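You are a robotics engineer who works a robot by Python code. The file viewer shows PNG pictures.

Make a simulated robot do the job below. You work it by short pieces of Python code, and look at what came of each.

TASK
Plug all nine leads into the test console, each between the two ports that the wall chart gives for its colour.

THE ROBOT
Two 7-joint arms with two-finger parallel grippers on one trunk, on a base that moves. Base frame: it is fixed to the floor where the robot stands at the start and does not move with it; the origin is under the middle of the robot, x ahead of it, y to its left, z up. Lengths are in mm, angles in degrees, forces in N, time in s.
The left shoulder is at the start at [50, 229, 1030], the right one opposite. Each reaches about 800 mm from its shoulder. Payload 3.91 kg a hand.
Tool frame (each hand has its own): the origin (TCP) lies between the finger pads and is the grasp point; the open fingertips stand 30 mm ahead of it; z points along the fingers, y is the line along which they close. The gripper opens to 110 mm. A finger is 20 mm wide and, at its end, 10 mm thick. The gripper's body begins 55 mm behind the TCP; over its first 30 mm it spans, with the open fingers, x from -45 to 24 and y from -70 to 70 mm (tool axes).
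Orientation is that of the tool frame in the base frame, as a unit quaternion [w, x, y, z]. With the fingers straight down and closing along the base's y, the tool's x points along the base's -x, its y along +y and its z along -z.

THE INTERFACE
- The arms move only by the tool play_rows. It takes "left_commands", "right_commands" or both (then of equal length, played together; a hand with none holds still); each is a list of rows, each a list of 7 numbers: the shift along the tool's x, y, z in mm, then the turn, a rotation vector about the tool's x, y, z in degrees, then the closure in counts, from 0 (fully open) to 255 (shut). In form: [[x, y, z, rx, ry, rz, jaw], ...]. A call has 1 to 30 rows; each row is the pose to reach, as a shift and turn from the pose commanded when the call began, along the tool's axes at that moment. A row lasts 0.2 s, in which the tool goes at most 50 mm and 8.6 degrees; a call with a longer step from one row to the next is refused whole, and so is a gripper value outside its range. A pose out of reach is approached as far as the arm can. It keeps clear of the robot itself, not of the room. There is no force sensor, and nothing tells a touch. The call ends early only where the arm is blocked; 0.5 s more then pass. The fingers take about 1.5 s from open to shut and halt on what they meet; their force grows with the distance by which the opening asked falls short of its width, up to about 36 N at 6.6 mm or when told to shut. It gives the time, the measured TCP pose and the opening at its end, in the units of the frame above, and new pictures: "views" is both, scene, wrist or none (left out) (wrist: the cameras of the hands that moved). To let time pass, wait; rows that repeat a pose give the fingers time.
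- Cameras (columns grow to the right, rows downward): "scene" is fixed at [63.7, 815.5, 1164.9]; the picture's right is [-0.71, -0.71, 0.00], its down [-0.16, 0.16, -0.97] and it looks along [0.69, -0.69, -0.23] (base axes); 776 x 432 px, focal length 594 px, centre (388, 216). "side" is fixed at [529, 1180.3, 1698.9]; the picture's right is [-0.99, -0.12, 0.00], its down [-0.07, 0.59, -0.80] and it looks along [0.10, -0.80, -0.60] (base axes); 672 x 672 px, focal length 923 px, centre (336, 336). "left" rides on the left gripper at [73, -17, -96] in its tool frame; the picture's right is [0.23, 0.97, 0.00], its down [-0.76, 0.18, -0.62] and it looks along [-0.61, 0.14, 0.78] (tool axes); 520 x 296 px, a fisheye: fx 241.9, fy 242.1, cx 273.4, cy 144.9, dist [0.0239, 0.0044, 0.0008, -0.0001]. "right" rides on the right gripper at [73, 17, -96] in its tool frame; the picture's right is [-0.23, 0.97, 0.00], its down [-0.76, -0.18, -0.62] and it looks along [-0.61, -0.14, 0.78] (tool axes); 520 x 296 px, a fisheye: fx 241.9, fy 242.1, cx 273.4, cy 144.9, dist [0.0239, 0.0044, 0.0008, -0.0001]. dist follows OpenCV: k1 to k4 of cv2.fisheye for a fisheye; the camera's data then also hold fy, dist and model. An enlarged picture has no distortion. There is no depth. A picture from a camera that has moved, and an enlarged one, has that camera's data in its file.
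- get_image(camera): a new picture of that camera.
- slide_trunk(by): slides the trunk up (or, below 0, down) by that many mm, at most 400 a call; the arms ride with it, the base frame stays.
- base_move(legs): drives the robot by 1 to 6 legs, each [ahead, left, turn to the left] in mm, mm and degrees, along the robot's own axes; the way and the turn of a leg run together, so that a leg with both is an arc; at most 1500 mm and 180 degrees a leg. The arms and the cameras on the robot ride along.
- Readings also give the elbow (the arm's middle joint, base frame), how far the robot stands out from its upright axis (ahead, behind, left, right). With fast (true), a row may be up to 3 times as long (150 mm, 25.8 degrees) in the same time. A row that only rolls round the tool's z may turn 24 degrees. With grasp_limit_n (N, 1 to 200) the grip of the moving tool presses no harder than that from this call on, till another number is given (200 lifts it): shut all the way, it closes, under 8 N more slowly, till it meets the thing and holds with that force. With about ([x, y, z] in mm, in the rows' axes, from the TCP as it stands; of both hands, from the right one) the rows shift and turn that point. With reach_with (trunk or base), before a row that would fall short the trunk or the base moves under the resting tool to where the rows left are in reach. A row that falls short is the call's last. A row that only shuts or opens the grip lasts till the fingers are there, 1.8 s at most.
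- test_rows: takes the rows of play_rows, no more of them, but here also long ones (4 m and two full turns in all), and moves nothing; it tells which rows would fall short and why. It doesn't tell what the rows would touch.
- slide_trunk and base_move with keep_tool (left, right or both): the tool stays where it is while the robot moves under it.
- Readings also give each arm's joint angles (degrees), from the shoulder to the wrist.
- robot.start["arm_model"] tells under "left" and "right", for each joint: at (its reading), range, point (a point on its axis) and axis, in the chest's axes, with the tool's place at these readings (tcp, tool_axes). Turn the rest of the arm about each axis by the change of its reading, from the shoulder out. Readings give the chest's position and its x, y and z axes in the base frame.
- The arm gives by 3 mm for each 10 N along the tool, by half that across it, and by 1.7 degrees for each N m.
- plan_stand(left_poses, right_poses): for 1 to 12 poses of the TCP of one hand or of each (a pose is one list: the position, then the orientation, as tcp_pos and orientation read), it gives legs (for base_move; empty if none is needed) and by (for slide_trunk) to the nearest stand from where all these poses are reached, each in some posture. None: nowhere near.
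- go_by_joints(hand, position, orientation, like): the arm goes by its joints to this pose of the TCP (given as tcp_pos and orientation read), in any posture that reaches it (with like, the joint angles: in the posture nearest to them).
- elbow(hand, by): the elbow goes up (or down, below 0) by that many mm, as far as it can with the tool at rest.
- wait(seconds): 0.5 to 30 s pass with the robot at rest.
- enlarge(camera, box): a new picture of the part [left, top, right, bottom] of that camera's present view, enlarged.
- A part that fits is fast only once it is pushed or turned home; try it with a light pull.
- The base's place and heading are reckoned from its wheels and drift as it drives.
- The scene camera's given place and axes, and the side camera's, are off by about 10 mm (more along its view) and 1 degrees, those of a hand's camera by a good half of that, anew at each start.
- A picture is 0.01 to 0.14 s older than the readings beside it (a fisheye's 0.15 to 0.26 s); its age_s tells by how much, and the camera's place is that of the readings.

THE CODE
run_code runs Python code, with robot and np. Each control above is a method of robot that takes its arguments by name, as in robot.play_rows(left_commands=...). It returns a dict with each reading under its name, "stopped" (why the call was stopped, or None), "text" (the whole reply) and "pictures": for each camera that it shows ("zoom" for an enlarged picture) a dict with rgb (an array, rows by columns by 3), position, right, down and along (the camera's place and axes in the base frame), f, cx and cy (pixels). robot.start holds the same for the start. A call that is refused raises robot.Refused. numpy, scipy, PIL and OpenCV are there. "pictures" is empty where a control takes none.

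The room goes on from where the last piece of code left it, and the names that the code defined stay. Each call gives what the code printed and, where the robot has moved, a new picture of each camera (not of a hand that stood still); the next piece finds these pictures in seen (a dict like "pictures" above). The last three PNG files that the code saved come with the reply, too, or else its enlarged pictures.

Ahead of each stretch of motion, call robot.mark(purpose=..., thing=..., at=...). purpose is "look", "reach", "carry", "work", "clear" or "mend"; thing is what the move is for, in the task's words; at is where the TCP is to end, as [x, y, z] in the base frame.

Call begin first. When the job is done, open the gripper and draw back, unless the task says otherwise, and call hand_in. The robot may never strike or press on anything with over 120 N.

Request:
begin()

```text
The code runs in /workdir/runs/start0.
time_s: 0.0
left_tcp_pos: [521.0, 163.3, 1135.5]
left_orientation: [0.001, 0.0, 1.0, 0.0]
left_opening: 110.1
left_joint angles: [122.7, 20.4, -91.5, 55.4, -69.2, 115.2, -140.7]
left_elbow: [299.6, 318.7, 1189.8]
right_tcp_pos: [374.2, -184.3, 1162.7]
right_orientation: [0.001, 0.0, 1.0, 0.0]
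right_opening: 110.0
right_joint angles: [136.6, 38.6, -92.2, 90.2, -51.2, 115.2, -120.2]
right_elbow: [228.5, -410.3, 1212.8]
trunk travel left (down, up): [-250.0, 253.0]
robot x, y, heading: [-4.4, -3.3, -0.0]
stands out: [568.0, 295.0, 381.0, 470.0]
chest position: [0.7, -1.1, 1030.8]
chest axes: [[1.0, 0.0, 0.0], [0.0, 1.0, 0.0], [0.0, 0.0, 1.0]]
at 0 s; pictures: scene, right, left, side
```

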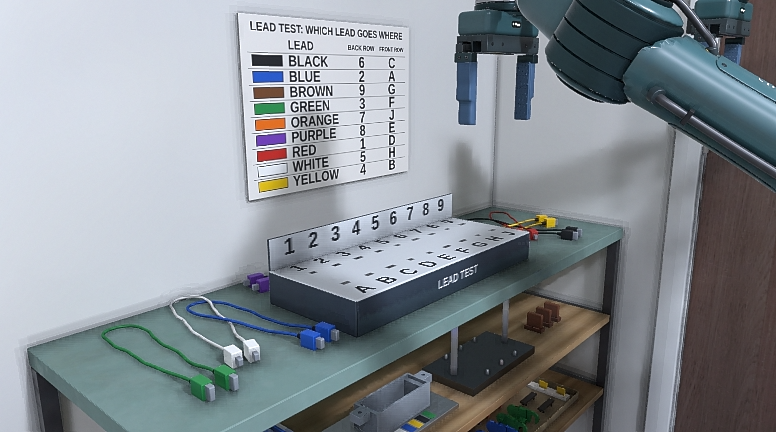

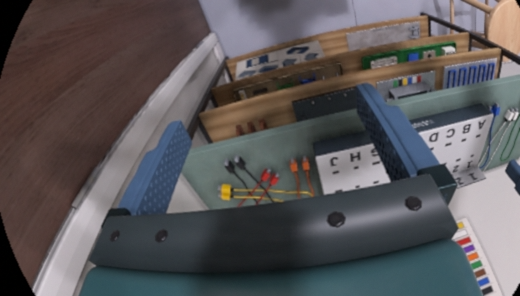

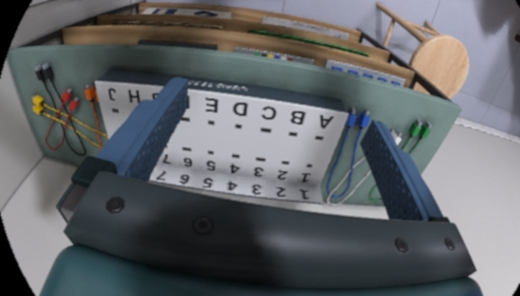

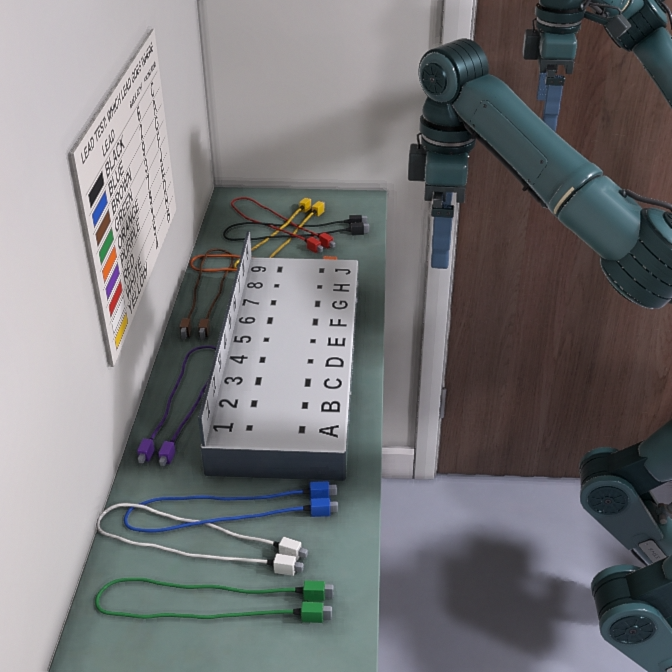

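```python
import json, cv2
from PIL import Image
print({k:v for k,v in robot.start.items() if k not in('pictures','text')})
for k,p in robot.start['pictures'].items():
    print(k,{a:b for a,b in p.items() if a!='rgb'})
robot.enlarge(camera='scene',box=[225,0,425,210])
robot.enlarge(camera='side',box=[200,470,360,630])
robot.enlarge(camera='side',box=[180,180,380,380])
```

```text
{'stopped': None, 'time_s': 0.0, 'left_tcp_pos': [521.0, 163.3, 1135.5], 'left_orientation': [0.001, 0.0, 1.0, 0.0], 'left_opening': 110.1, 'left_joint angles': [122.7, 20.4, -91.5, 55.4, -69.2, 115.2, -140.7], 'left_elbow': [299.6, 318.7, 1189.8], 'right_tcp_pos': [374.2, -184.3, 1162.7], 'right_orientation': [0.001, 0.0, 1.0, 0.0], 'right_opening': 110.0, 'right_joint angles': [136.6, 38.6, -92.2, 90.2, -51.2, 115.2, -120.2], 'right_elbow': [228.5, -410.3, 1212.8], 'trunk travel left (down, up)': [-250.0, 253.0], 'robot x, y, heading': [-4.4, -3.3, -0.0], 'stands out': [568.0, 295.0, 381.0, 470.0], 'chest position': [0.7, -1.1, 1030.8], 'chest axes': [[1.0, 0.0, 0.0], [0.0, 1.0, 0.0], [0.0, 0.0, 1.0]], 'arm_model': {'left': {'at': [122.73, 20.45, -91.48, 55.39, -69.15, 115.16, -140.73], 'range': [[-66.0, 170.0], [-23.0, 147.0], [-147.0, 147.0], [2.0, 144.0], [-164.0, 164.0], [-115.0, 115.0], [-172.0, 172.0]], 'point': [[50.0, 164.6, 0.0], [50.0, 229.0, 0.0], [123.3, 261.5, 47.1], [300.5, 318.6, 160.4], [377.3, 280.0, 207.7], [520.3, 163.2, 294.4], [520.3, 163.2, 239.4]], 'axis': [[0.0, -1.0, 0.0], [-0.5407, 0.0, 0.8412], [-0.7882, -0.3494, -0.5067], [0.533, 0.0243, -0.8458], [-0.701, 0.5725, -0.4253], [0.6325, 0.7745, 0.0], [-0.0001, 0.0001, 1.0]], 'slides': [False, False, False, False, False, False, False], 'tcp': [520.3, 163.2, 104.4], 'tool_axes': [[-1.0, -0.0005, -0.0001], [-0.0005, 1.0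, -0.0001], [0.0001, -0.0001, -1.0]]}, 'right': {'at': [136.59, 38.64, -92.22, 90.19, -51.16, 115.16, -120.21], 'range': [[-66.0, 170.0], [-23.0, 147.0], [-147.0, 147.0], [2.0, 144.0], [-164.0, 164.0], [-115.0, 115.0], [-172.0, 172.0]], 'point': [[50.0, -164.6, 0.0], [50.0, -229.0, 0.0], [99.9, -287.1, 52.8], [225.6, -406.9, 184.4], [280.0, -344.2, 236.6], [372.8, -184.6, 323.2], [372.9, -184.7, 268.2]], 'axis': [[0.0, -1.0, 0.0], [0.7264, 0.0, -0.6872], [0.5368, -0.6244, 0.5674], [-0.7093, 0.0302, 0.7043], [0.4551, 0.7826, 0.4247], [-0.8641, 0.5032, -0.0014], [0.001, -0.0012, -1.0]], 'slides': [False, False, False, False, False, False, False], 'tcp': [373.0, -184.8, 133.2], 'tool_axes': [[-1.0, 0.0, -0.001], [0.0, 1.0, -0.0012], [0.001, -0.0012, -1.0]]}}}
scene {'position': array([  63.7,  815.5, 1164.9]), 'right': array([-0.7082, -0.706 ,  0.    ]), 'down': array([-0.1641,  0.1647, -0.9726]), 'along': array([ 0.6866, -0.6888, -0.2325]), 'f': 593.5, 'cx': 388.0, 'cy': 216.0, 'age_s': 0.091}
right {'position': array([ 300.1, -169. , 1259.4]), 'right': array([ 0.2264,  0.974 , -0.002 ]), 'down': array([ 0.7611, -0.1757,  0.6243]), 'along': array([ 0.6077, -0.1428, -0.7811]), 'f': 241.9, 'cx': 273.4, 'cy': 144.9, 'fy': 242.1, 'dist': array([ 0.0239,  0.0044,  0.0008, -0.0001]), 'model': 'fisheye', 'age_s': 0.193}
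left {'position': array([ 448.3,  146.2, 1229.4]), 'right': array([-0.2273,  0.9738,  0.0021]), 'down': array([0.7625, 0.1767, 0.6223]), 'along': array([ 0.6056,  0.143 , -0.7828]), 'f': 241.9, 'cx': 273.4, 'cy': 144.9, 'fy': 242.1, 'dist': array([ 0.0239,  0.0044,  0.0008, -0.0001]), 'model': 'fisheye', 'age_s': 0.203}
side {'position': array([ 529. , 1180.3, 1698.9]), 'right': array([-0.9922, -0.1243,  0.    ]), 'down': array([-0.0742,  0.5923, -0.8023]), 'along': array([ 0.0997, -0.796 , -0.597 ]), 'f': 923.2, 'cx': 336.0, 'cy': 336.0, 'age_s': 0.079}
at 0 s; pictures: 002_zoom.png, 003_zoom.png, 004_zoom.png
```

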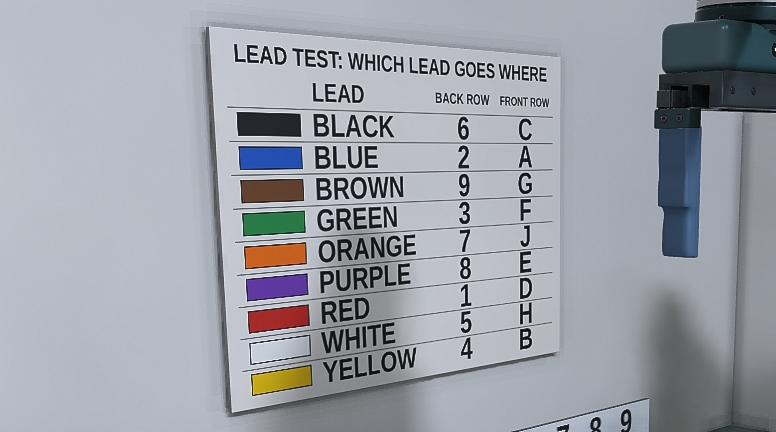

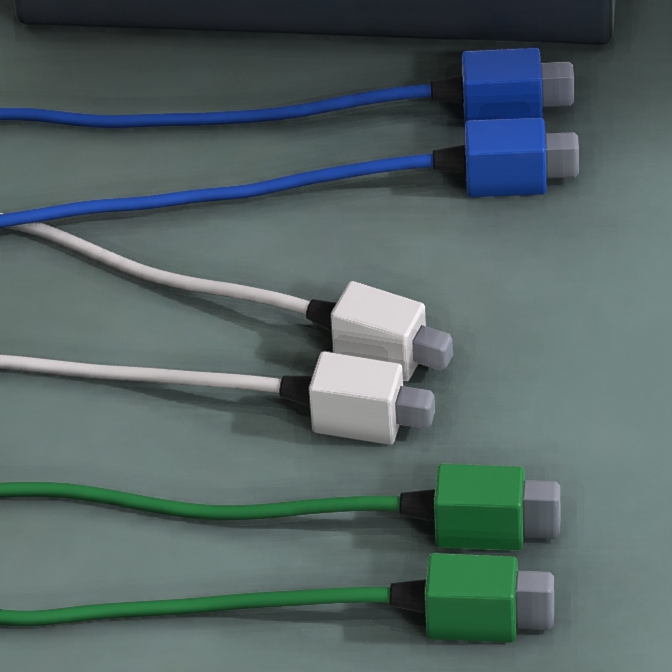

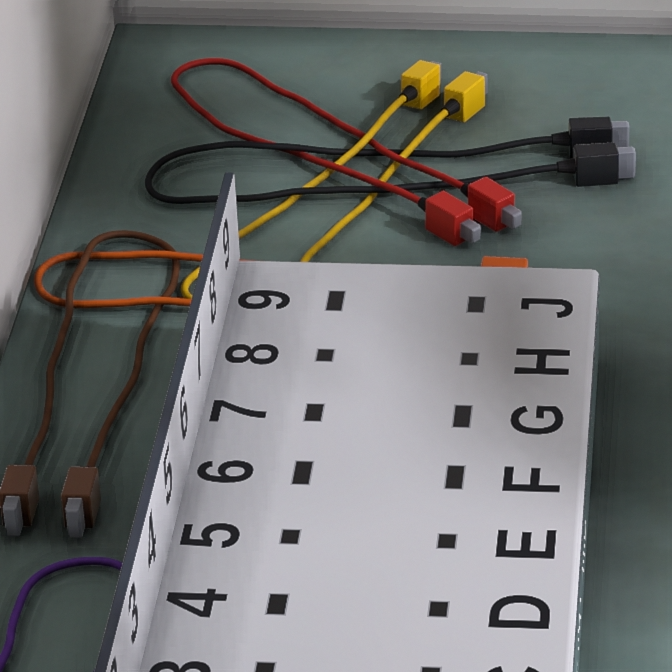

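```python
Z={}
def enl(cam,box,name):
    r=robot.enlarge(camera=cam,box=box); p=r['pictures']['zoom']; Z[name]=p
    Image.fromarray(p['rgb']).save(name+'.png'); return p
p=enl('side',[190,320,360,490],'s_cons1')
print({a:b for a,b in p.items() if a!='rgb'})
enl('side',[120,300,280,480],'s_back')
enl('scene',[260,170,540,340],'c_cons')
```

```text
{'position': array([ 529. , 1180.3, 1698.9]), 'right': array([-0.9922, -0.1243,  0.    ]), 'down': array([-0.0742,  0.5923, -0.8023]), 'along': array([ 0.0997, -0.796 , -0.597 ]), 'f': 3649.2, 'cx': 577.1, 'cy': 63.2, 'age_s': 0.079}
at 0 s; pictures: s_cons1.png, s_back.png, c_cons.png
```

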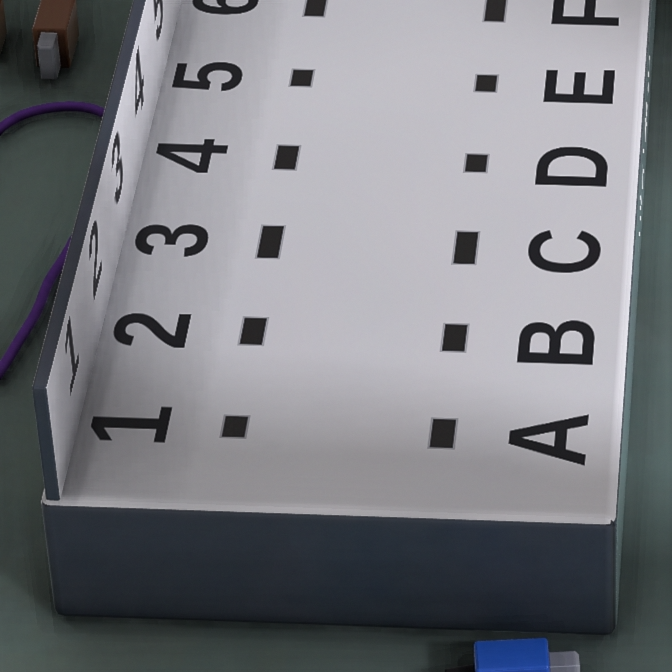

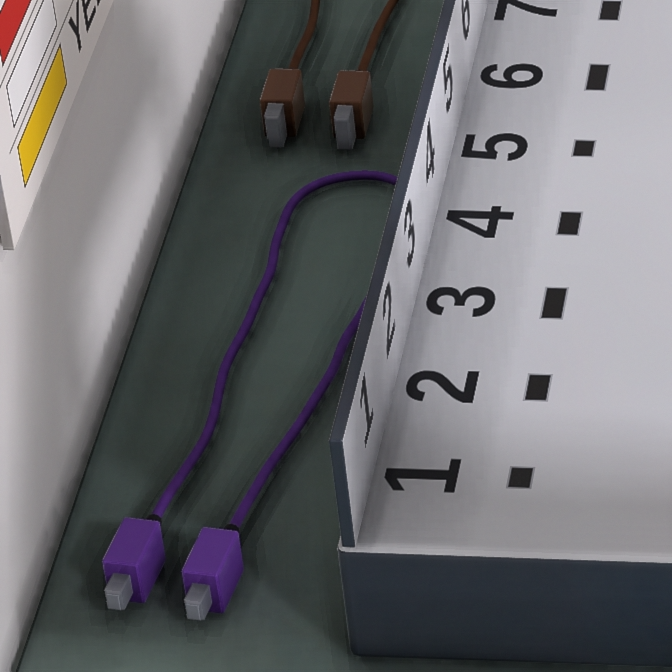

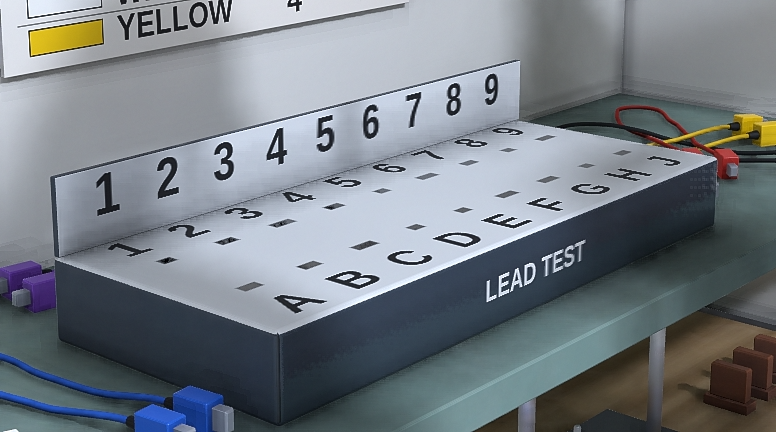

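```python
enl('scene',[150,290,360,410],'c_left')
enl('scene',[460,185,600,260],'c_right')
enl('scene',[220,250,310,310],'c_purple')
```

```text
at 0 s; pictures: c_left.png, c_right.png, c_purple.png
```

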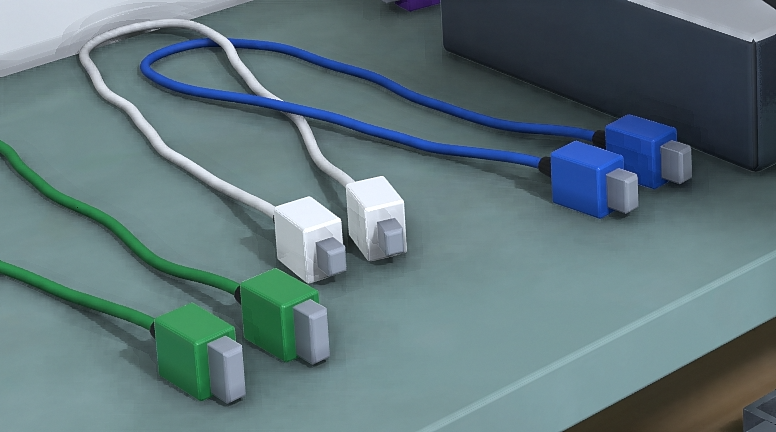

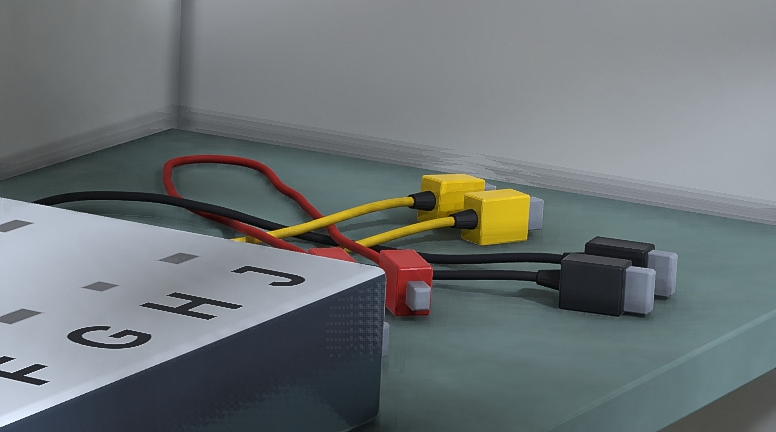

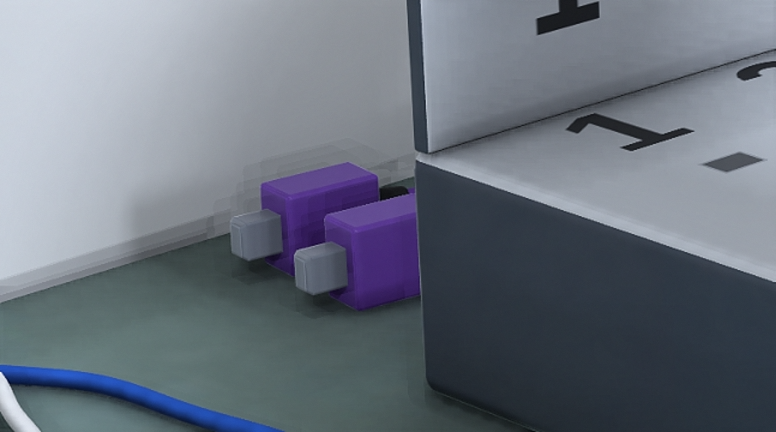

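```python
p=enl('left',[150,70,370,210],'l0_cons')
print({a:b for a,b in p.items() if a!='rgb'}, p['rgb'].shape)
p=enl('right',[190,120,400,215],'r0_leads')
print({a:b for a,b in p.items() if a!='rgb'}, p['rgb'].shape)
p=enl('left',[10,40,150,180],'l0_right')
```

```text
{'position': array([ 448.3,  146.2, 1229.4]), 'right': array([-0.2273,  0.9738,  0.0021]), 'down': array([0.7625, 0.1767, 0.6223]), 'along': array([ 0.6056,  0.143 , -0.7828]), 'f': 515.8, 'cx': 295.9, 'cy': 272.2, 'age_s': 0.203} (520, 520, 3)
{'position': array([ 300.1, -169. , 1259.4]), 'right': array([ 0.2264,  0.974 , -0.002 ]), 'down': array([ 0.7611, -0.1757,  0.6243]), 'along': array([ 0.6077, -0.1428, -0.7811]), 'f': 543.2, 'cx': 199.7, 'cy': 202.0, 'age_s': 0.193} (520, 520, 3)
at 0 s; pictures: l0_cons.png, r0_leads.png, l0_right.png
```

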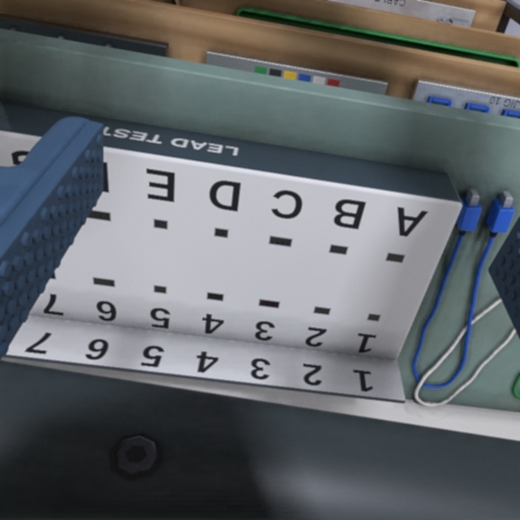

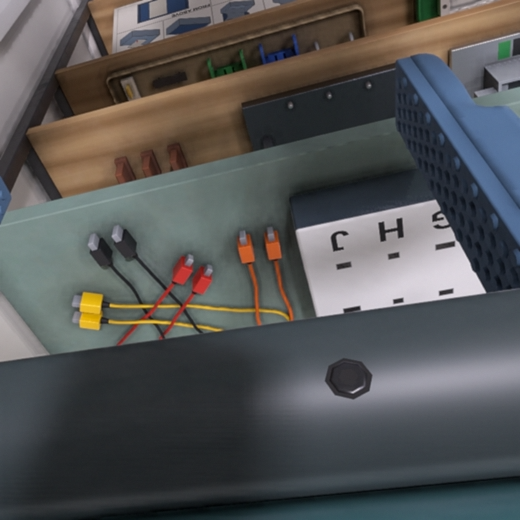

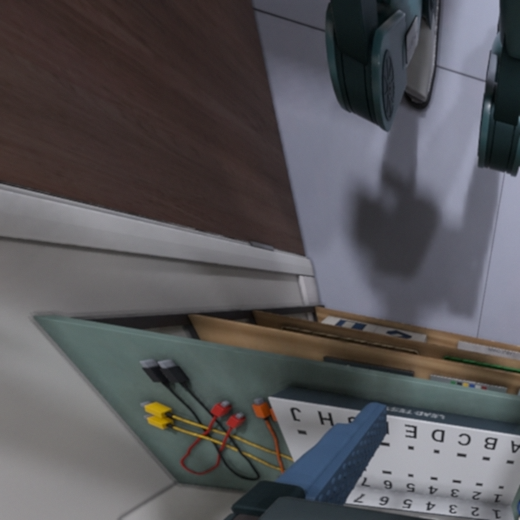

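```python
from scipy.spatial.transform import Rotation as Rot
from scipy.optimize import least_squares
np.set_printoptions(precision=2,suppress=True,linewidth=160)
def camR(p):
    M=np.stack([p['right'],p['down'],p['along']],1); U,_,Vt=np.linalg.svd(M); return U@Vt
def ray_c(p,uv):
    u,v=uv
    if p.get('model')=='fisheye':
        x=(u-p['cx'])/p['f']; y=(v-p['cy'])/p['fy']; td=np.hypot(x,y); t=td; k=p['dist']
        for _ in range(20): t=td/(1+k[0]*t**2+k[1]*t**4+k[2]*t**6+k[3]*t**8)
        s=np.sin(t)/max(td,1e-9); return np.array([x*s,y*s,np.cos(t)])
    d=np.array([(u-p['cx'])/p['f'],(v-p['cy'])/p['f'],1.]); return d/np.linalg.norm(d)
def ray(p,uv): return np.array(p['position'],float),camR(p)@ray_c(p,uv)
def proj(p,X):
    X=np.atleast_2d(np.array(X,float)); c=(X-p['position'])@camR(p)
    if p.get('model')=='fisheye':
        r=np.hypot(c[:,0],c[:,1]); t=np.arctan2(r,c[:,2]); k=p['dist']; td=t*(1+k[0]*t**2+k[1]*t**4+k[2]*t**6+k[3]*t**8)
        return np.stack([p['cx']+p['f']*td*c[:,0]/r,p['cy']+p['fy']*td*c[:,1]/r],1)
    return np.stack([p['cx']+p['f']*c[:,0]/c[:,2],p['cy']+p['f']*c[:,1]/c[:,2]],1)
def onz(p,uv,z):
    o,d=ray(p,uv); return o+d*(z-o[2])/d[2]
def tri(obs):
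    A=np.zeros((3,3));b=np.zeros(3)
    for p,uv in obs:
        o,d=ray(p,uv); P=np.eye(3)-np.outer(d,d); A+=P;b+=P@o
    X=np.linalg.solve(A,b); return X,[round(float(np.linalg.norm(np.cross(X-ray(p,uv)[0],ray(p,uv)[1]))),1) for p,uv in obs]
S0=robot.start['pictures']
print('A',tri([(Z['s_cons1'],(443,433)),(Z['c_cons'],(248,287)),(Z['l0_cons'],(396,258))]))
print('1',tri([(Z['s_cons1'],(234,426)),(Z['c_cons'],(166,260)),(Z['l0_cons'],(374,317))]))
print('E',tri([(Z['s_cons1'],(486,83)),(Z['c_cons'],(464,210)),(Z['l0_cons'],(160,224))]))
print('J',tri([(S0['side'],(180+476/3.36,180+304/3.36)),(Z['c_cons'],(622,153)),(Z['r0_leads'],(344,265))]))
print('corner top FL',tri([(Z['s_cons1'],(612,521)),(Z['c_cons'],(279,333)),(Z['l0_cons'],(462,203))]))
print('corner bot FL',tri([(Z['s_cons1'],(613,631)),(Z['c_cons'],(280,425)),(Z['l0_cons'],(447,174))]))
print('corner top BL',tri([(Z['s_cons1'],(44,502)),(Z['c_cons'],(55,260))]))
print('sign top L',tri([(Z['s_cons1'],(41,388)),(Z['c_cons'],(54,177)),(Z['l0_cons'],(405,401))]))
```

```text
A (array([684.46, 288.27, 873.46]), [1.8, 5.5, 4.5])
1 (array([754.71, 292.2 , 873.29]), [2.4, 5.5, 4.6])
E (array([697.94,  88.3 , 870.67]), [3.5, 6.7, 4.1])
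J (array([ 713.63, -116.8 ,  867.19]), [5.3, 5.3, 3.2])
corner top FL (array([622.83, 321.15, 871.68]), [2.6, 5.9, 4.2])
corner bot FL (array([622.92, 321.25, 820.39]), [1.7, 6.3, 5.1])
corner top BL (array([812.66, 327.49, 864.64]), [1.9, 1.9])
sign top L (array([806.36, 333.98, 923.02]), [3.2, 5.5, 5.1])
at 0 s; pictures: none, as the robot has not moved
```

```python
enl('scene',[420,0,640,135],'c_grip')
enl('side',[370,30,610,280],'s_grip')
enl('side',[490,0,630,140],'s_gripR')
```

```text
at 0 s; pictures: c_grip.png, s_grip.png, s_gripR.png
```

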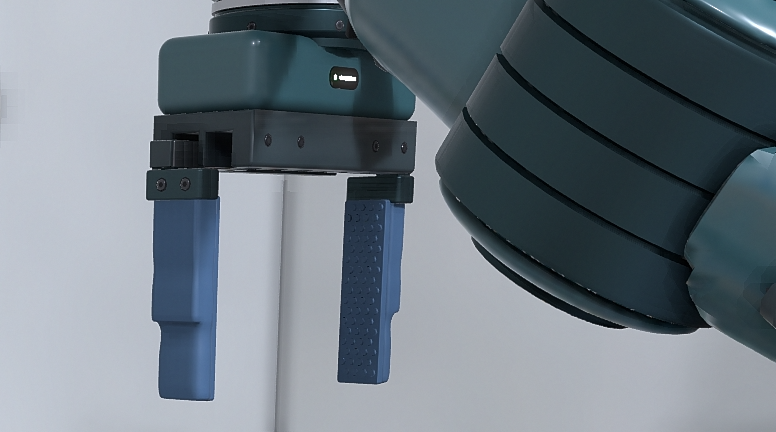

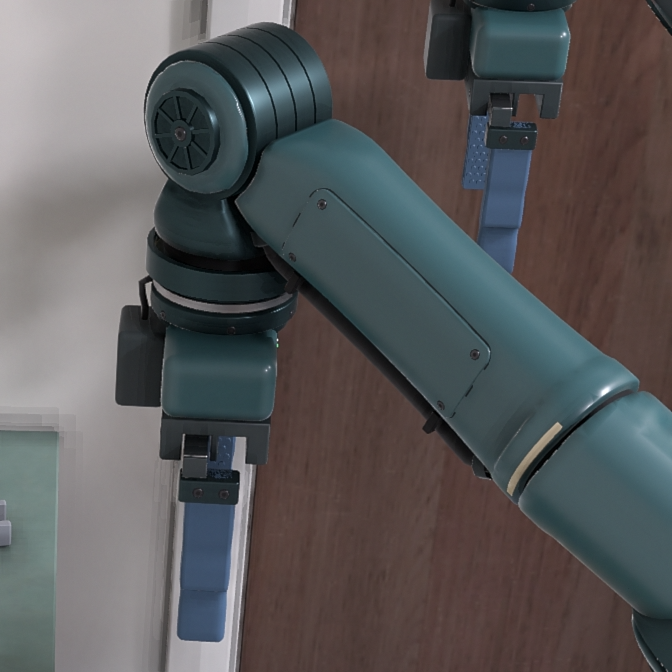

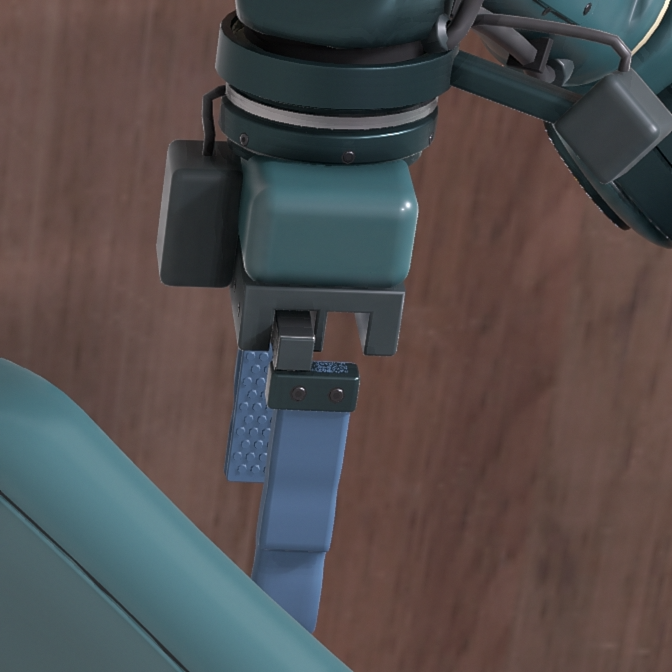

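```python
import time
def zoom(cam,box):
    return robot.enlarge(camera=cam,box=[float(b) for b in box])['pictures']['zoom']
FULL={k:S0[k] for k in S0}
def zoom_at(cam,X,half,base=None):
    b=base or FULL[cam]; u,v=proj(b,X)[0]; H,W=b['rgb'].shape[:2]
    hx=half; hy=half*(H/W if cam=='scene' else 1)
    u=min(max(u,hx),W-hx); v=min(max(v,hy),H-hy)
    return zoom(cam,[u-hx,v-hy,u+hx,v+hy])
def blob(p,uv,rad,amin=15):
    g=p['rgb'].astype(float).mean(2); u,v=int(round(uv[0])),int(round(uv[1])); H,W=g.shape
    x0,y0=max(u-rad,0),max(v-rad,0); sub=g[y0:v+rad,x0:u+rad]
    if sub.size==0: return None
    hi=np.percentile(sub,70); lo=np.percentile(sub,1); m=(sub<(hi+lo)/2).astype(np.uint8)
    n,lab,st,ce=cv2.connectedComponentsWithStats(m)
    best=None
    for i in range(1,n):
        x,y,w,h,a=st[i]
        if a<amin or x==0 or y==0 or x+w==sub.shape[1] or y+h==sub.shape[0]: continue
        d=np.hypot(ce[i][0]+x0-u,ce[i][1]+y0-v)
        if best is None or d<best[0]: best=(d,i)
    if best is None: return None
    i=best[1]; mm=cv2.dilate((lab==i).astype(np.uint8),np.ones((5,5)))>0
    w=np.clip((hi-sub)/(hi-lo)*2-0.4,0,1)*mm; yy,xx=np.mgrid[:sub.shape[0],:sub.shape[1]]
    return np.array([(w*xx).sum()/w.sum()+x0+.5,(w*yy).sum()/w.sum()+y0+.5]),w.sum()
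names=list('123456789')+list('ABCDEFGHJ')
def portpos(c,n):
    # c: xA,yA,z,yaw(deg),pitch,sep
    i=names.index(n); k=i%9; th=np.radians(c[3]); ex=np.array([np.cos(th),np.sin(th),0]); ey=np.array([-np.sin(th),np.cos(th),0])
    return np.array(c[:3])-ey*c[4]*k+ex*(c[5] if i<9 else 0)
c0=[684.5,288.3,872,4.0,50.5,70]
# rough per-camera homographies from hand-picked points
def full_uv(cam,zp,uv):
    o,d=ray(zp,uv); return proj(FULL[cam],o+d*500)[0]
pk={'side':{'A':(Z['s_cons1'],(443,433)),'1':(Z['s_cons1'],(234,426)),'J':(S0['side'],(180+476/3.36,180+304/3.36)),'9':(S0['side'],(180+335/3.36,180+300/3.36))},
 'scene':{'A':(Z['c_cons'],(248,287)),'1':(Z['c_cons'],(166,260)),'J':(Z['c_cons'],(622,153)),'9':(Z['c_cons'],(544,138))},
 'left':{'A':(Z['l0_cons'],(396,258)),'1':(Z['l0_cons'],(374,317)),'E':(Z['l0_cons'],(160,224)),'6':(Z['l0_cons'],(103,282))},
 'right':{'J':(Z['r0_leads'],(344,265)),'G':(Z['r0_leads'],(444,246)),'9':(Z['r0_leads'],(351,309)),'7':(Z['r0_leads'],(446,292))}}
OBS=[]; tiles=[]
for cam,d in pk.items():
    src=np.float32([portpos(c0,n)[:2] for n in d]); dst=np.float32([onz(zp,uv,872)[:2] for zp,uv in d.values()])
    Hm=cv2.getPerspectiveTransform(src,dst)
    vis={'side':names,'scene':names,'left':list('123456ABCDEJ'),'right':list('GHJ78')}[cam]
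    for n in vis:
        xy=cv2.perspectiveTransform(np.float32([[portpos(c0,n)[:2]]]),Hm)[0,0]; X=np.r_[xy,872]
        zp=zoom_at(cam,X,{'side':56,'scene':64,'left':30,'right':30}[cam]); uv=proj(zp,X)[0]
        sc=zp['f']/((X-zp['position'])@zp['along']); b=blob(zp,uv,int(sc*14))
        im=zp['rgb'].copy()
        if b is None: print('miss',cam,n); c=uv
        else:
            OBS.append((cam,n,{k:v for k,v in zp.items() if k!='rgb'},b[0])); c=b[0]; cv2.circle(im,(int(c[0]),int(c[1])),2,(255,0,0),-1)
        t=cv2.getRectSubPix(im,(int(sc*28),int(sc*28)),(float(c[0]),float(c[1]))); tiles.append(cv2.resize(t,(100,100)))
while len(tiles)%9: tiles.append(np.zeros((100,100,3),np.uint8))
Image.fromarray(np.vstack([np.hstack(tiles[i:i+9]) for i in range(0,len(tiles),9)])).save('t.png')
```

```text
miss left J
at 0 s; pictures: t.png
```

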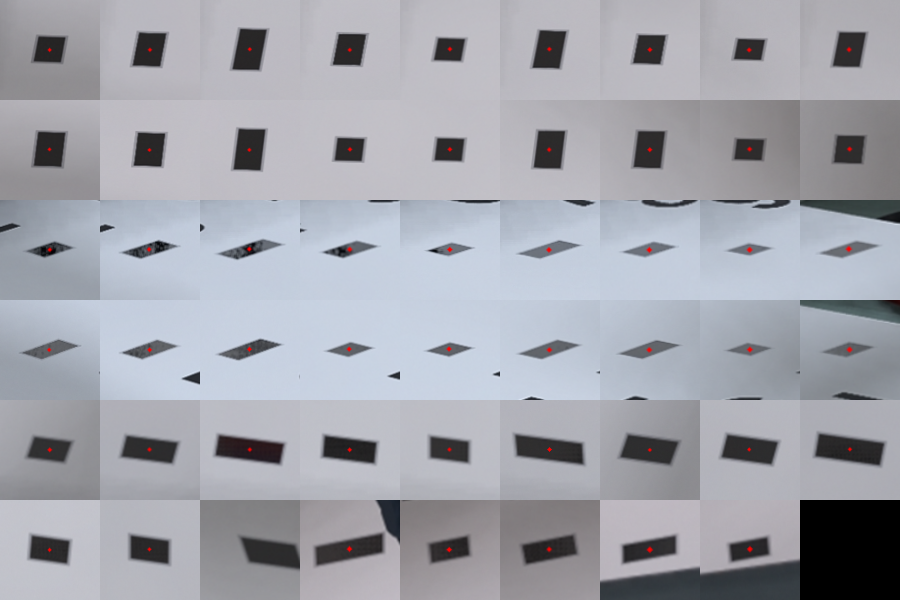

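```python
def q2R(q): return Rot.from_quat([q[1],q[2],q[3],q[0]]).as_matrix()
def R2q(R):
    x,y,z,w=Rot.from_matrix(R).as_quat(); return [float(w),float(x),float(y),float(z)]
def pose(r,h): return np.array(r[h+'_tcp_pos'],float),q2R(r[h+'_orientation'])
ST=robot.start
def tipcorners(r,h,s):
    P,R=pose(r,h); o=r[h+'_opening']/2
    return np.array([P+R@np.array([x,s*y,z]) for z in (30,0) for x,y in ((10,o),(10,o+10),(-10,o+10),(-10,o))])
def draw_box(im,p,C,col=(255,255,0)):
    uv=proj(p,C)-.5
    for i,j in [(0,1),(1,2),(2,3),(3,0),(4,5),(5,6),(6,7),(7,4),(0,4),(1,5),(2,6),(3,7)]:
        cv2.line(im,tuple(np.round(uv[i]*16).astype(int)),tuple(np.round(uv[j]*16).astype(int)),col,1,cv2.LINE_AA,4)
FZ={}
ims=[]
for h in ('left','right'):
    for s in (1,-1):
        C=tipcorners(ST,h,s); zp=zoom_at(h,C[:4].mean(0),40); FZ[(h,s)]=zp
        im=zp['rgb'].copy(); draw_box(im,zp,C); ims.append(im)
Image.fromarray(np.vstack([np.hstack(ims[:2]),np.hstack(ims[2:])])).save('t.png')
```

```text
at 0 s; pictures: t.png
```

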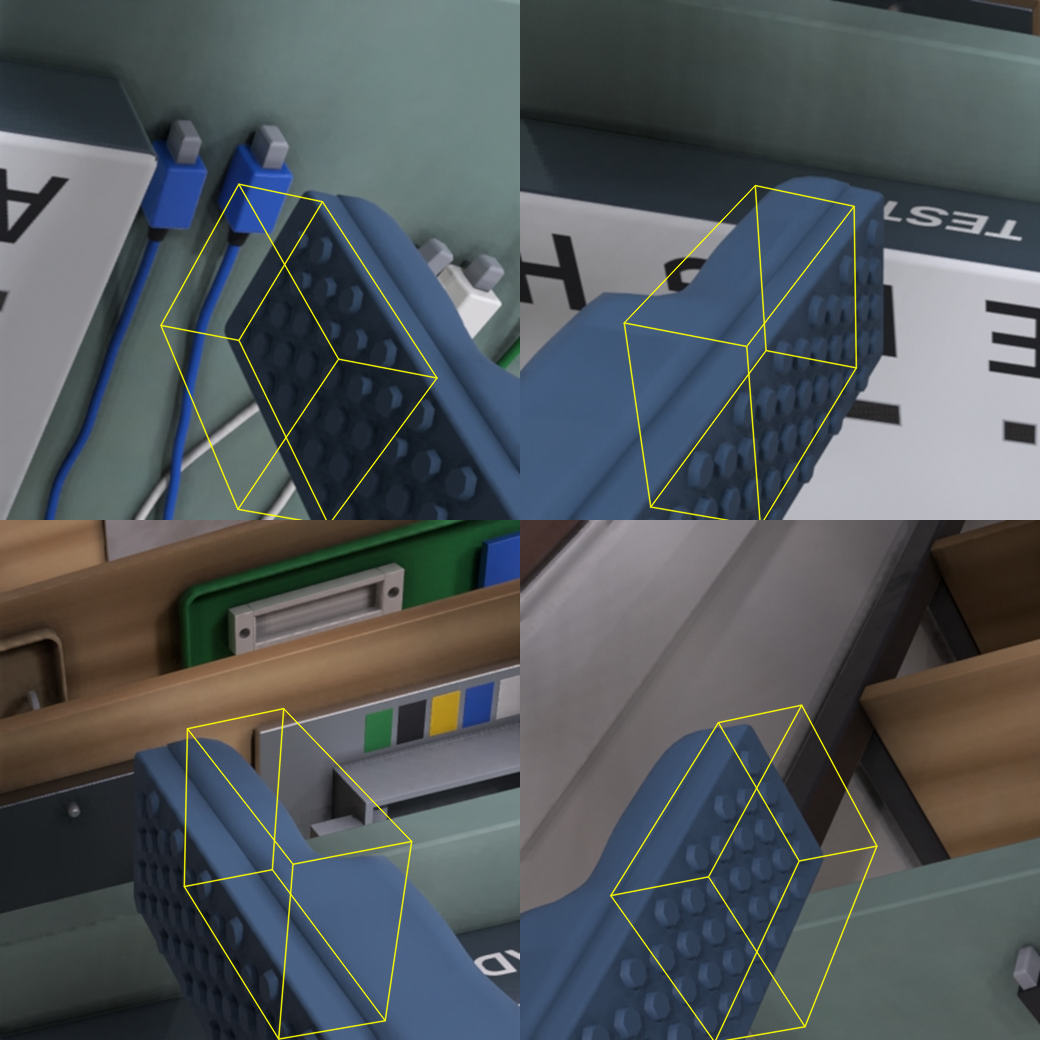

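```python
def strip(p): return {k:v for k,v in p.items() if k!='rgb'}
def remap_plane(zp,O,ex,ey,nx,ny,res):
    xx,yy=np.meshgrid((np.arange(nx)+.5)*res,(np.arange(ny)+.5)*res)
    X=O+xx.reshape(-1,1)*ex+yy.reshape(-1,1)*ey; uv=(proj(zp,X)-.5).reshape(ny,nx,2).astype(np.float32)
    return cv2.remap(zp['rgb'],uv[...,0],uv[...,1],cv2.INTER_CUBIC)
ims=[]
PZ={}
for h in ('left','right'):
    P,R=pose(ST,h)
    print(h,'cam in tool',R.T@(FULL[h]['position']-P), Rot.from_matrix(R.T@camR(FULL[h])).as_rotvec(degrees=True))
    for s in (1,-1):
        zp=zoom_at(h,P+R@np.array([0,s*58,5]),58); PZ[(h,s)]=zp
        ims.append(np.clip(zp['rgb'].astype(float)*1.8,0,255).astype(np.uint8))
Image.fromarray(np.vstack([np.hstack(ims[:2]),np.hstack(ims[2:])])).save('t.png')
```

```text
left cam in tool [ 72.51 -17.1  -94.05] [-32.46 -25.56  73.83]
right cam in tool [ 73.91  15.3  -96.85] [-27.27 -34.58  98.67]
at 0 s; pictures: t.png
```

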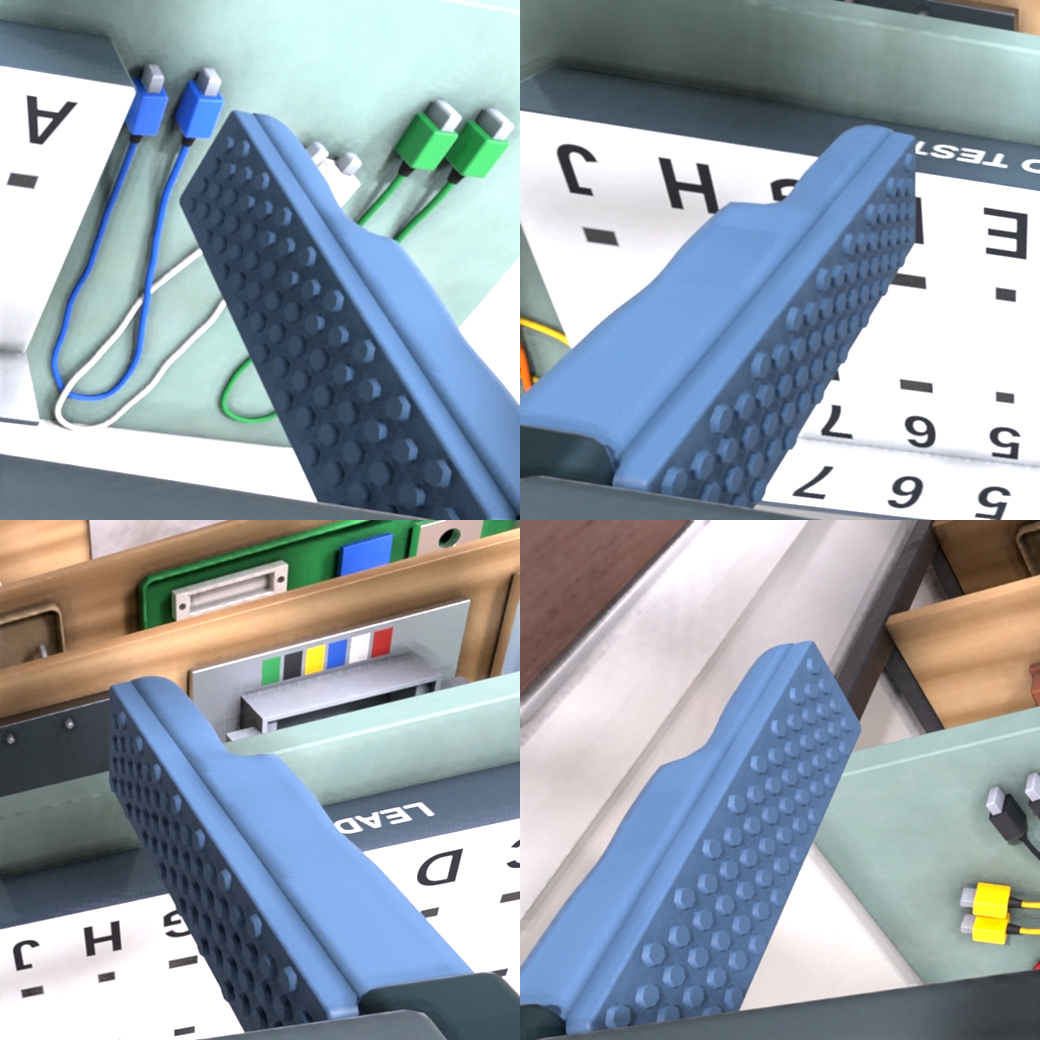

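```python
# hand cameras in the tool frame
NOM={'left':np.array([73,-17,-96.]),'right':np.array([73,17,-96.])}
MOUNT={}
for h in NOM:
    P,R=pose(ST,h); MOUNT[h]=[NOM[h].copy(),R.T@camR(FULL[h])]
MOUNT0={h:[a.copy() for a in MOUNT[h]] for h in MOUNT}
def withpose(zp,pos,R):
    q=dict(zp); q['position']=np.array(pos,float); q['right'],q['down'],q['along']=R[:,0],R[:,1],R[:,2]; return q
def intool(h,zp): return withpose(zp,*MOUNT[h])
MOUNT['left'][0]+=np.array([0,-4.,0]); MOUNT['right'][0]+=np.array([0,4.,0])
def padview(h,s,yy=55):
    zp=intool(h,PZ[(h,s)])
    im=remap_plane(zp,np.array([-25,s*yy,45.]),np.array([1.,0,0]),np.array([0,0,-1.]),500//2,850//2*2,0.2)[:430]
    return np.clip(im.astype(float)*2,0,255).astype(np.uint8)
im=np.hstack([padview(h,s) for h in('left','right') for s in (1,-1)])
Image.fromarray(cv2.resize(im,None,fx=1.5,fy=1.5,interpolation=cv2.INTER_CUBIC)).save('t.png')
```

```text
at 0 s; pictures: t.png
```

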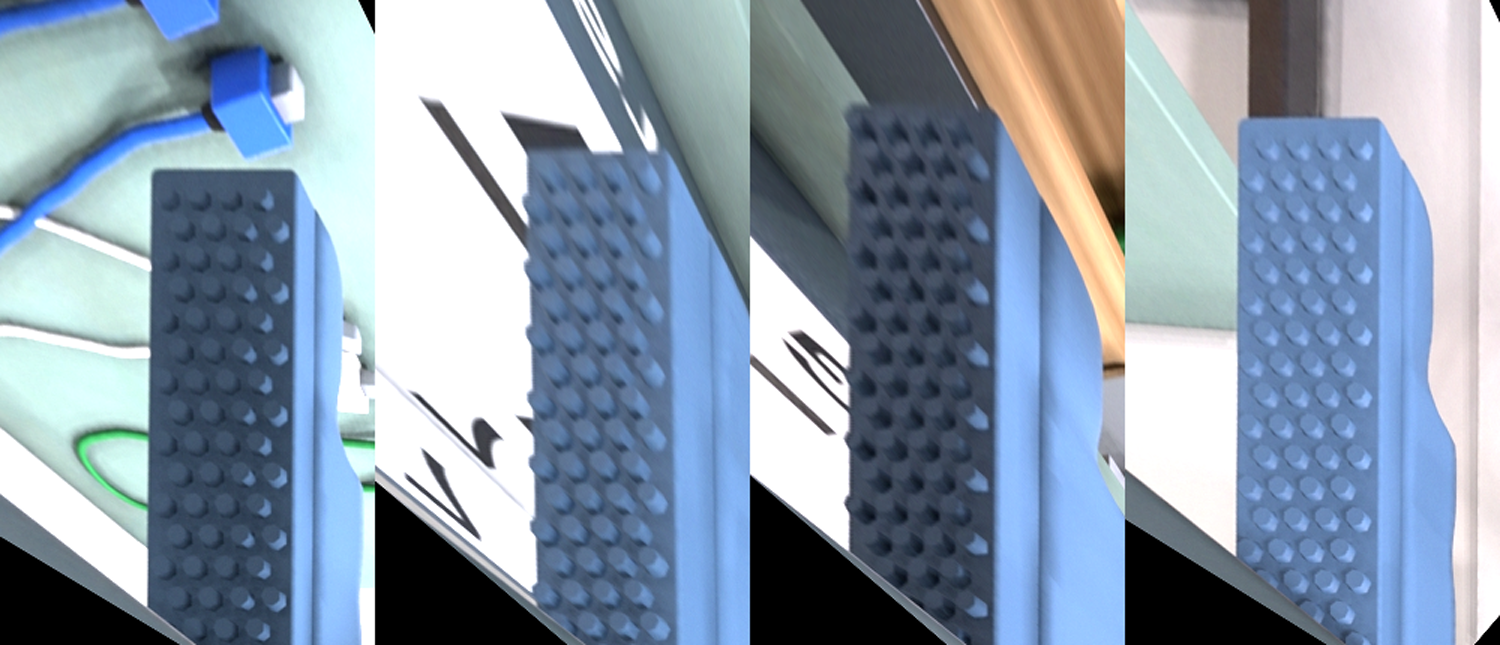

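```python
from scipy.ndimage import map_coordinates, gaussian_filter
def panel2tool(k,px,py):
    s=(1,-1,1,-1)[k]; return np.array([-25+(px-375*k)/7.5,s*55,45-py/7.5])
def edge_pts(zp,A,B,n,rng,sign=0):
    g=gaussian_filter(np.log(zp['rgb'].astype(float)+15),(0.8,0.8,0)); out=[]
    a,b=proj(zp,[A,B]); t=(b-a)/np.linalg.norm(b-a); nn=np.array([-t[1],t[0]])
    for w in np.linspace(0,1,n):
        c=proj(zp,A+(B-A)*w)[0]; ss=np.arange(-rng,rng+.01,.25)
        pr=0
        for o in (-2,-1,0,1,2):
            pts=c+o*t+ss[:,None]*nn-.5
            pr=pr+np.stack([map_coordinates(g[...,ch],[pts[:,1],pts[:,0]],order=1,mode='nearest') for ch in range(3)],1)
        d=np.linalg.norm(np.gradient(pr,axis=0),axis=1); d=gaussian_filter(d,2); i=d.argmax()
        if 0<i<len(ss)-1: out.append(c+ss[i]*nn)
    return np.array(out)
E={0:dict(far=((152,185),(148,590)),near=((295,185),(293,600)),tip=((165,170),(285,170))),
   1:dict(far=((528,165),(539,580)),near=((667,170),(672,600)),tip=((600,152),(655,152))),
   2:dict(far=((847,120),(853,530)),near=((997,130),(995,610)),tip=((865,103),(980,105))),
   3:dict(far=((1239,130),(1237,550)),near=((1381,130),(1378,610)),tip=((1252,118),(1370,118)))}
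FOBS=[];ims=[]
for k,(h,s) in enumerate([(h,s) for h in('left','right') for s in (1,-1)]):
    zp=intool(h,PZ[(h,s)]); im=np.clip(zp['rgb']*1.8,0,255).astype(np.uint8)
    for e,(a,b) in E[k].items():
        if e=='far' and k in(1,2): continue
        pts=edge_pts(zp,panel2tool(k,*a),panel2tool(k,*b),14 if e!='tip' else 7,4)
        for q in pts:
            FOBS.append((h,s,e,ray_c(zp,q),55.0)); cv2.circle(im,(int(q[0]),int(q[1])),1,(255,0,0),-1)
    ims.append(im)
Image.fromarray(np.vstack([np.hstack(ims[:2]),np.hstack(ims[2:])])).save('t.png')
# views: list of dict(hand,P,R,obs=[(name,ray)])
VIEWS=[]
for h in('left','right'):
    P,R=pose(ST,h); P2=FULL[h]['position']-R@NOM[h]
    VIEWS.append(dict(h=h,P=(P+P2)/2,R=R,obs=[(n,ray_c(p,uv)) for c,n,p,uv in OBS if c==h]))
FIX={c:[(n,ray_c(p,uv)) for cc,n,p,uv in OBS if cc==c] for c in('side','scene')}
def rv(v): return Rot.from_rotvec(v,degrees=True).as_matrix()
def ba(verbose=True):
    global CON,CAM,MOUNT,FING,VP
    def unpack(x):
        con=x[:6]; cam={c:(FULL[c]['position']+x[6+6*i:9+6*i],camR(FULL[c])@rv(x[9+6*i:12+6*i])) for i,c in enumerate(('side','scene'))}
        m={h:[MOUNT0[h][0]+x[18+6*i:21+6*i],MOUNT0[h][1]@rv(x[21+6*i:24+6*i])] for i,h in enumerate(('left','right'))}
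        vp=[(v['P']+x[33+6*i:36+6*i],v['R']@rv(x[36+6*i:39+6*i])) for i,v in enumerate(VIEWS)]
        return con,cam,m,x[30:33],vp
    def f(x,parts=False):
        con,cam,m,fg,vp=unpack(x); PP={n:portpos(con,n) for n in names}; r={}
        def rr(o,R,obs):
            X=np.array([PP[n] for n,_ in obs]); D=np.array([d for _,d in obs]); c=(X-o)@R
            return np.cross(c,D).ravel()
        for c in cam: r[c]=rr(*cam[c],FIX[c])/(0.08 if c=='side' else 0.2)
        for i,(v,(P,R)) in enumerate(zip(VIEWS,vp)):
            r['v%d'%i]=rr(P+R@m[v['h']][0],R@m[v['h']][1],v['obs'])/0.08
        e_=[]
        for h,s,e,d,half in FOBS:
            o=m[h][0]; D=m[h][1]@d; y=s*(half+fg[1])
            A,T={'near':([fg[0],y,0],[0,0,1]),'far':([-fg[0],y,0],[0,0,1]),'tip':([0,y,fg[2]],[1,0,0])}[e]
            n=np.cross(D,T); e_.append((np.array(A)-o)@n/np.linalg.norm(n))
        r['fing']=np.array(e_)/0.25
        r['prior']=np.r_[x[6:9]/10,x[9:12]/1,x[12:15]/10,x[15:18]/1,x[18:21]/5,x[21:24]/.6,x[24:27]/5,x[27:30]/.6,(fg-[9.7,0.5,30])/[.5,.5,.5],
               np.concatenate([x[33+6*i:39+6*i]/[.7,.7,.7,.12,.12,.12] for i in range(len(VIEWS))])]
        return r if parts else np.concatenate(list(r.values()))
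    x0=np.zeros(33+6*len(VIEWS)); x0[:6]=c0; x0[30:33]=[9.7,.5,30]
    s=least_squares(f,x0,x_scale='jac'); x=s.x
    CON,CAM,MOUNT,FING,VP=unpack(x)
    if verbose:
        sd=np.sqrt(np.diag(np.linalg.inv(s.jac.T@s.jac)))
        print('con',x[:6],sd[:6]);print('side',x[6:12],'scene',x[12:18]);print('mL',x[18:24],sd[18:24]);print('mR',x[24:30],sd[24:30]);print('fing',x[30:33])
        print({k:round(float(np.sqrt((v**2).mean())),2) for k,v in f(x,True).items()})
        print(x[33:].reshape(-1,6)[-8:])
ba()
```

```text
con [687.65 282.08 873.89   3.75  49.15  70.26] [1.4  1.11 1.83 0.11 0.15 0.24]
side [1.37 0.77 3.74 0.16 0.07 0.38] scene [  7.63 -10.49  -2.94   0.18  -0.42   0.19]
mL [-4.19 -3.34  5.03  0.18 -0.36 -0.54] [0.61 0.37 1.11 0.13 0.13 0.08]
mR [ 2.46  4.12 -0.79 -0.25  0.21 -0.2 ] [0.65 0.39 1.15 0.12 0.12 0.09]
fing [ 9.62  0.6  29.96]
{'side': 0.27, 'scene': 0.29, 'v0': 0.35, 'v1': 0.54, 'fing': 0.17, 'prior': 0.44}
[[ 0.01  0.08 -0.26 -0.01  0.01  0.01]
 [-0.05 -0.03  0.26  0.03  0.03 -0.02]]
at 0 s; pictures: t.png
```

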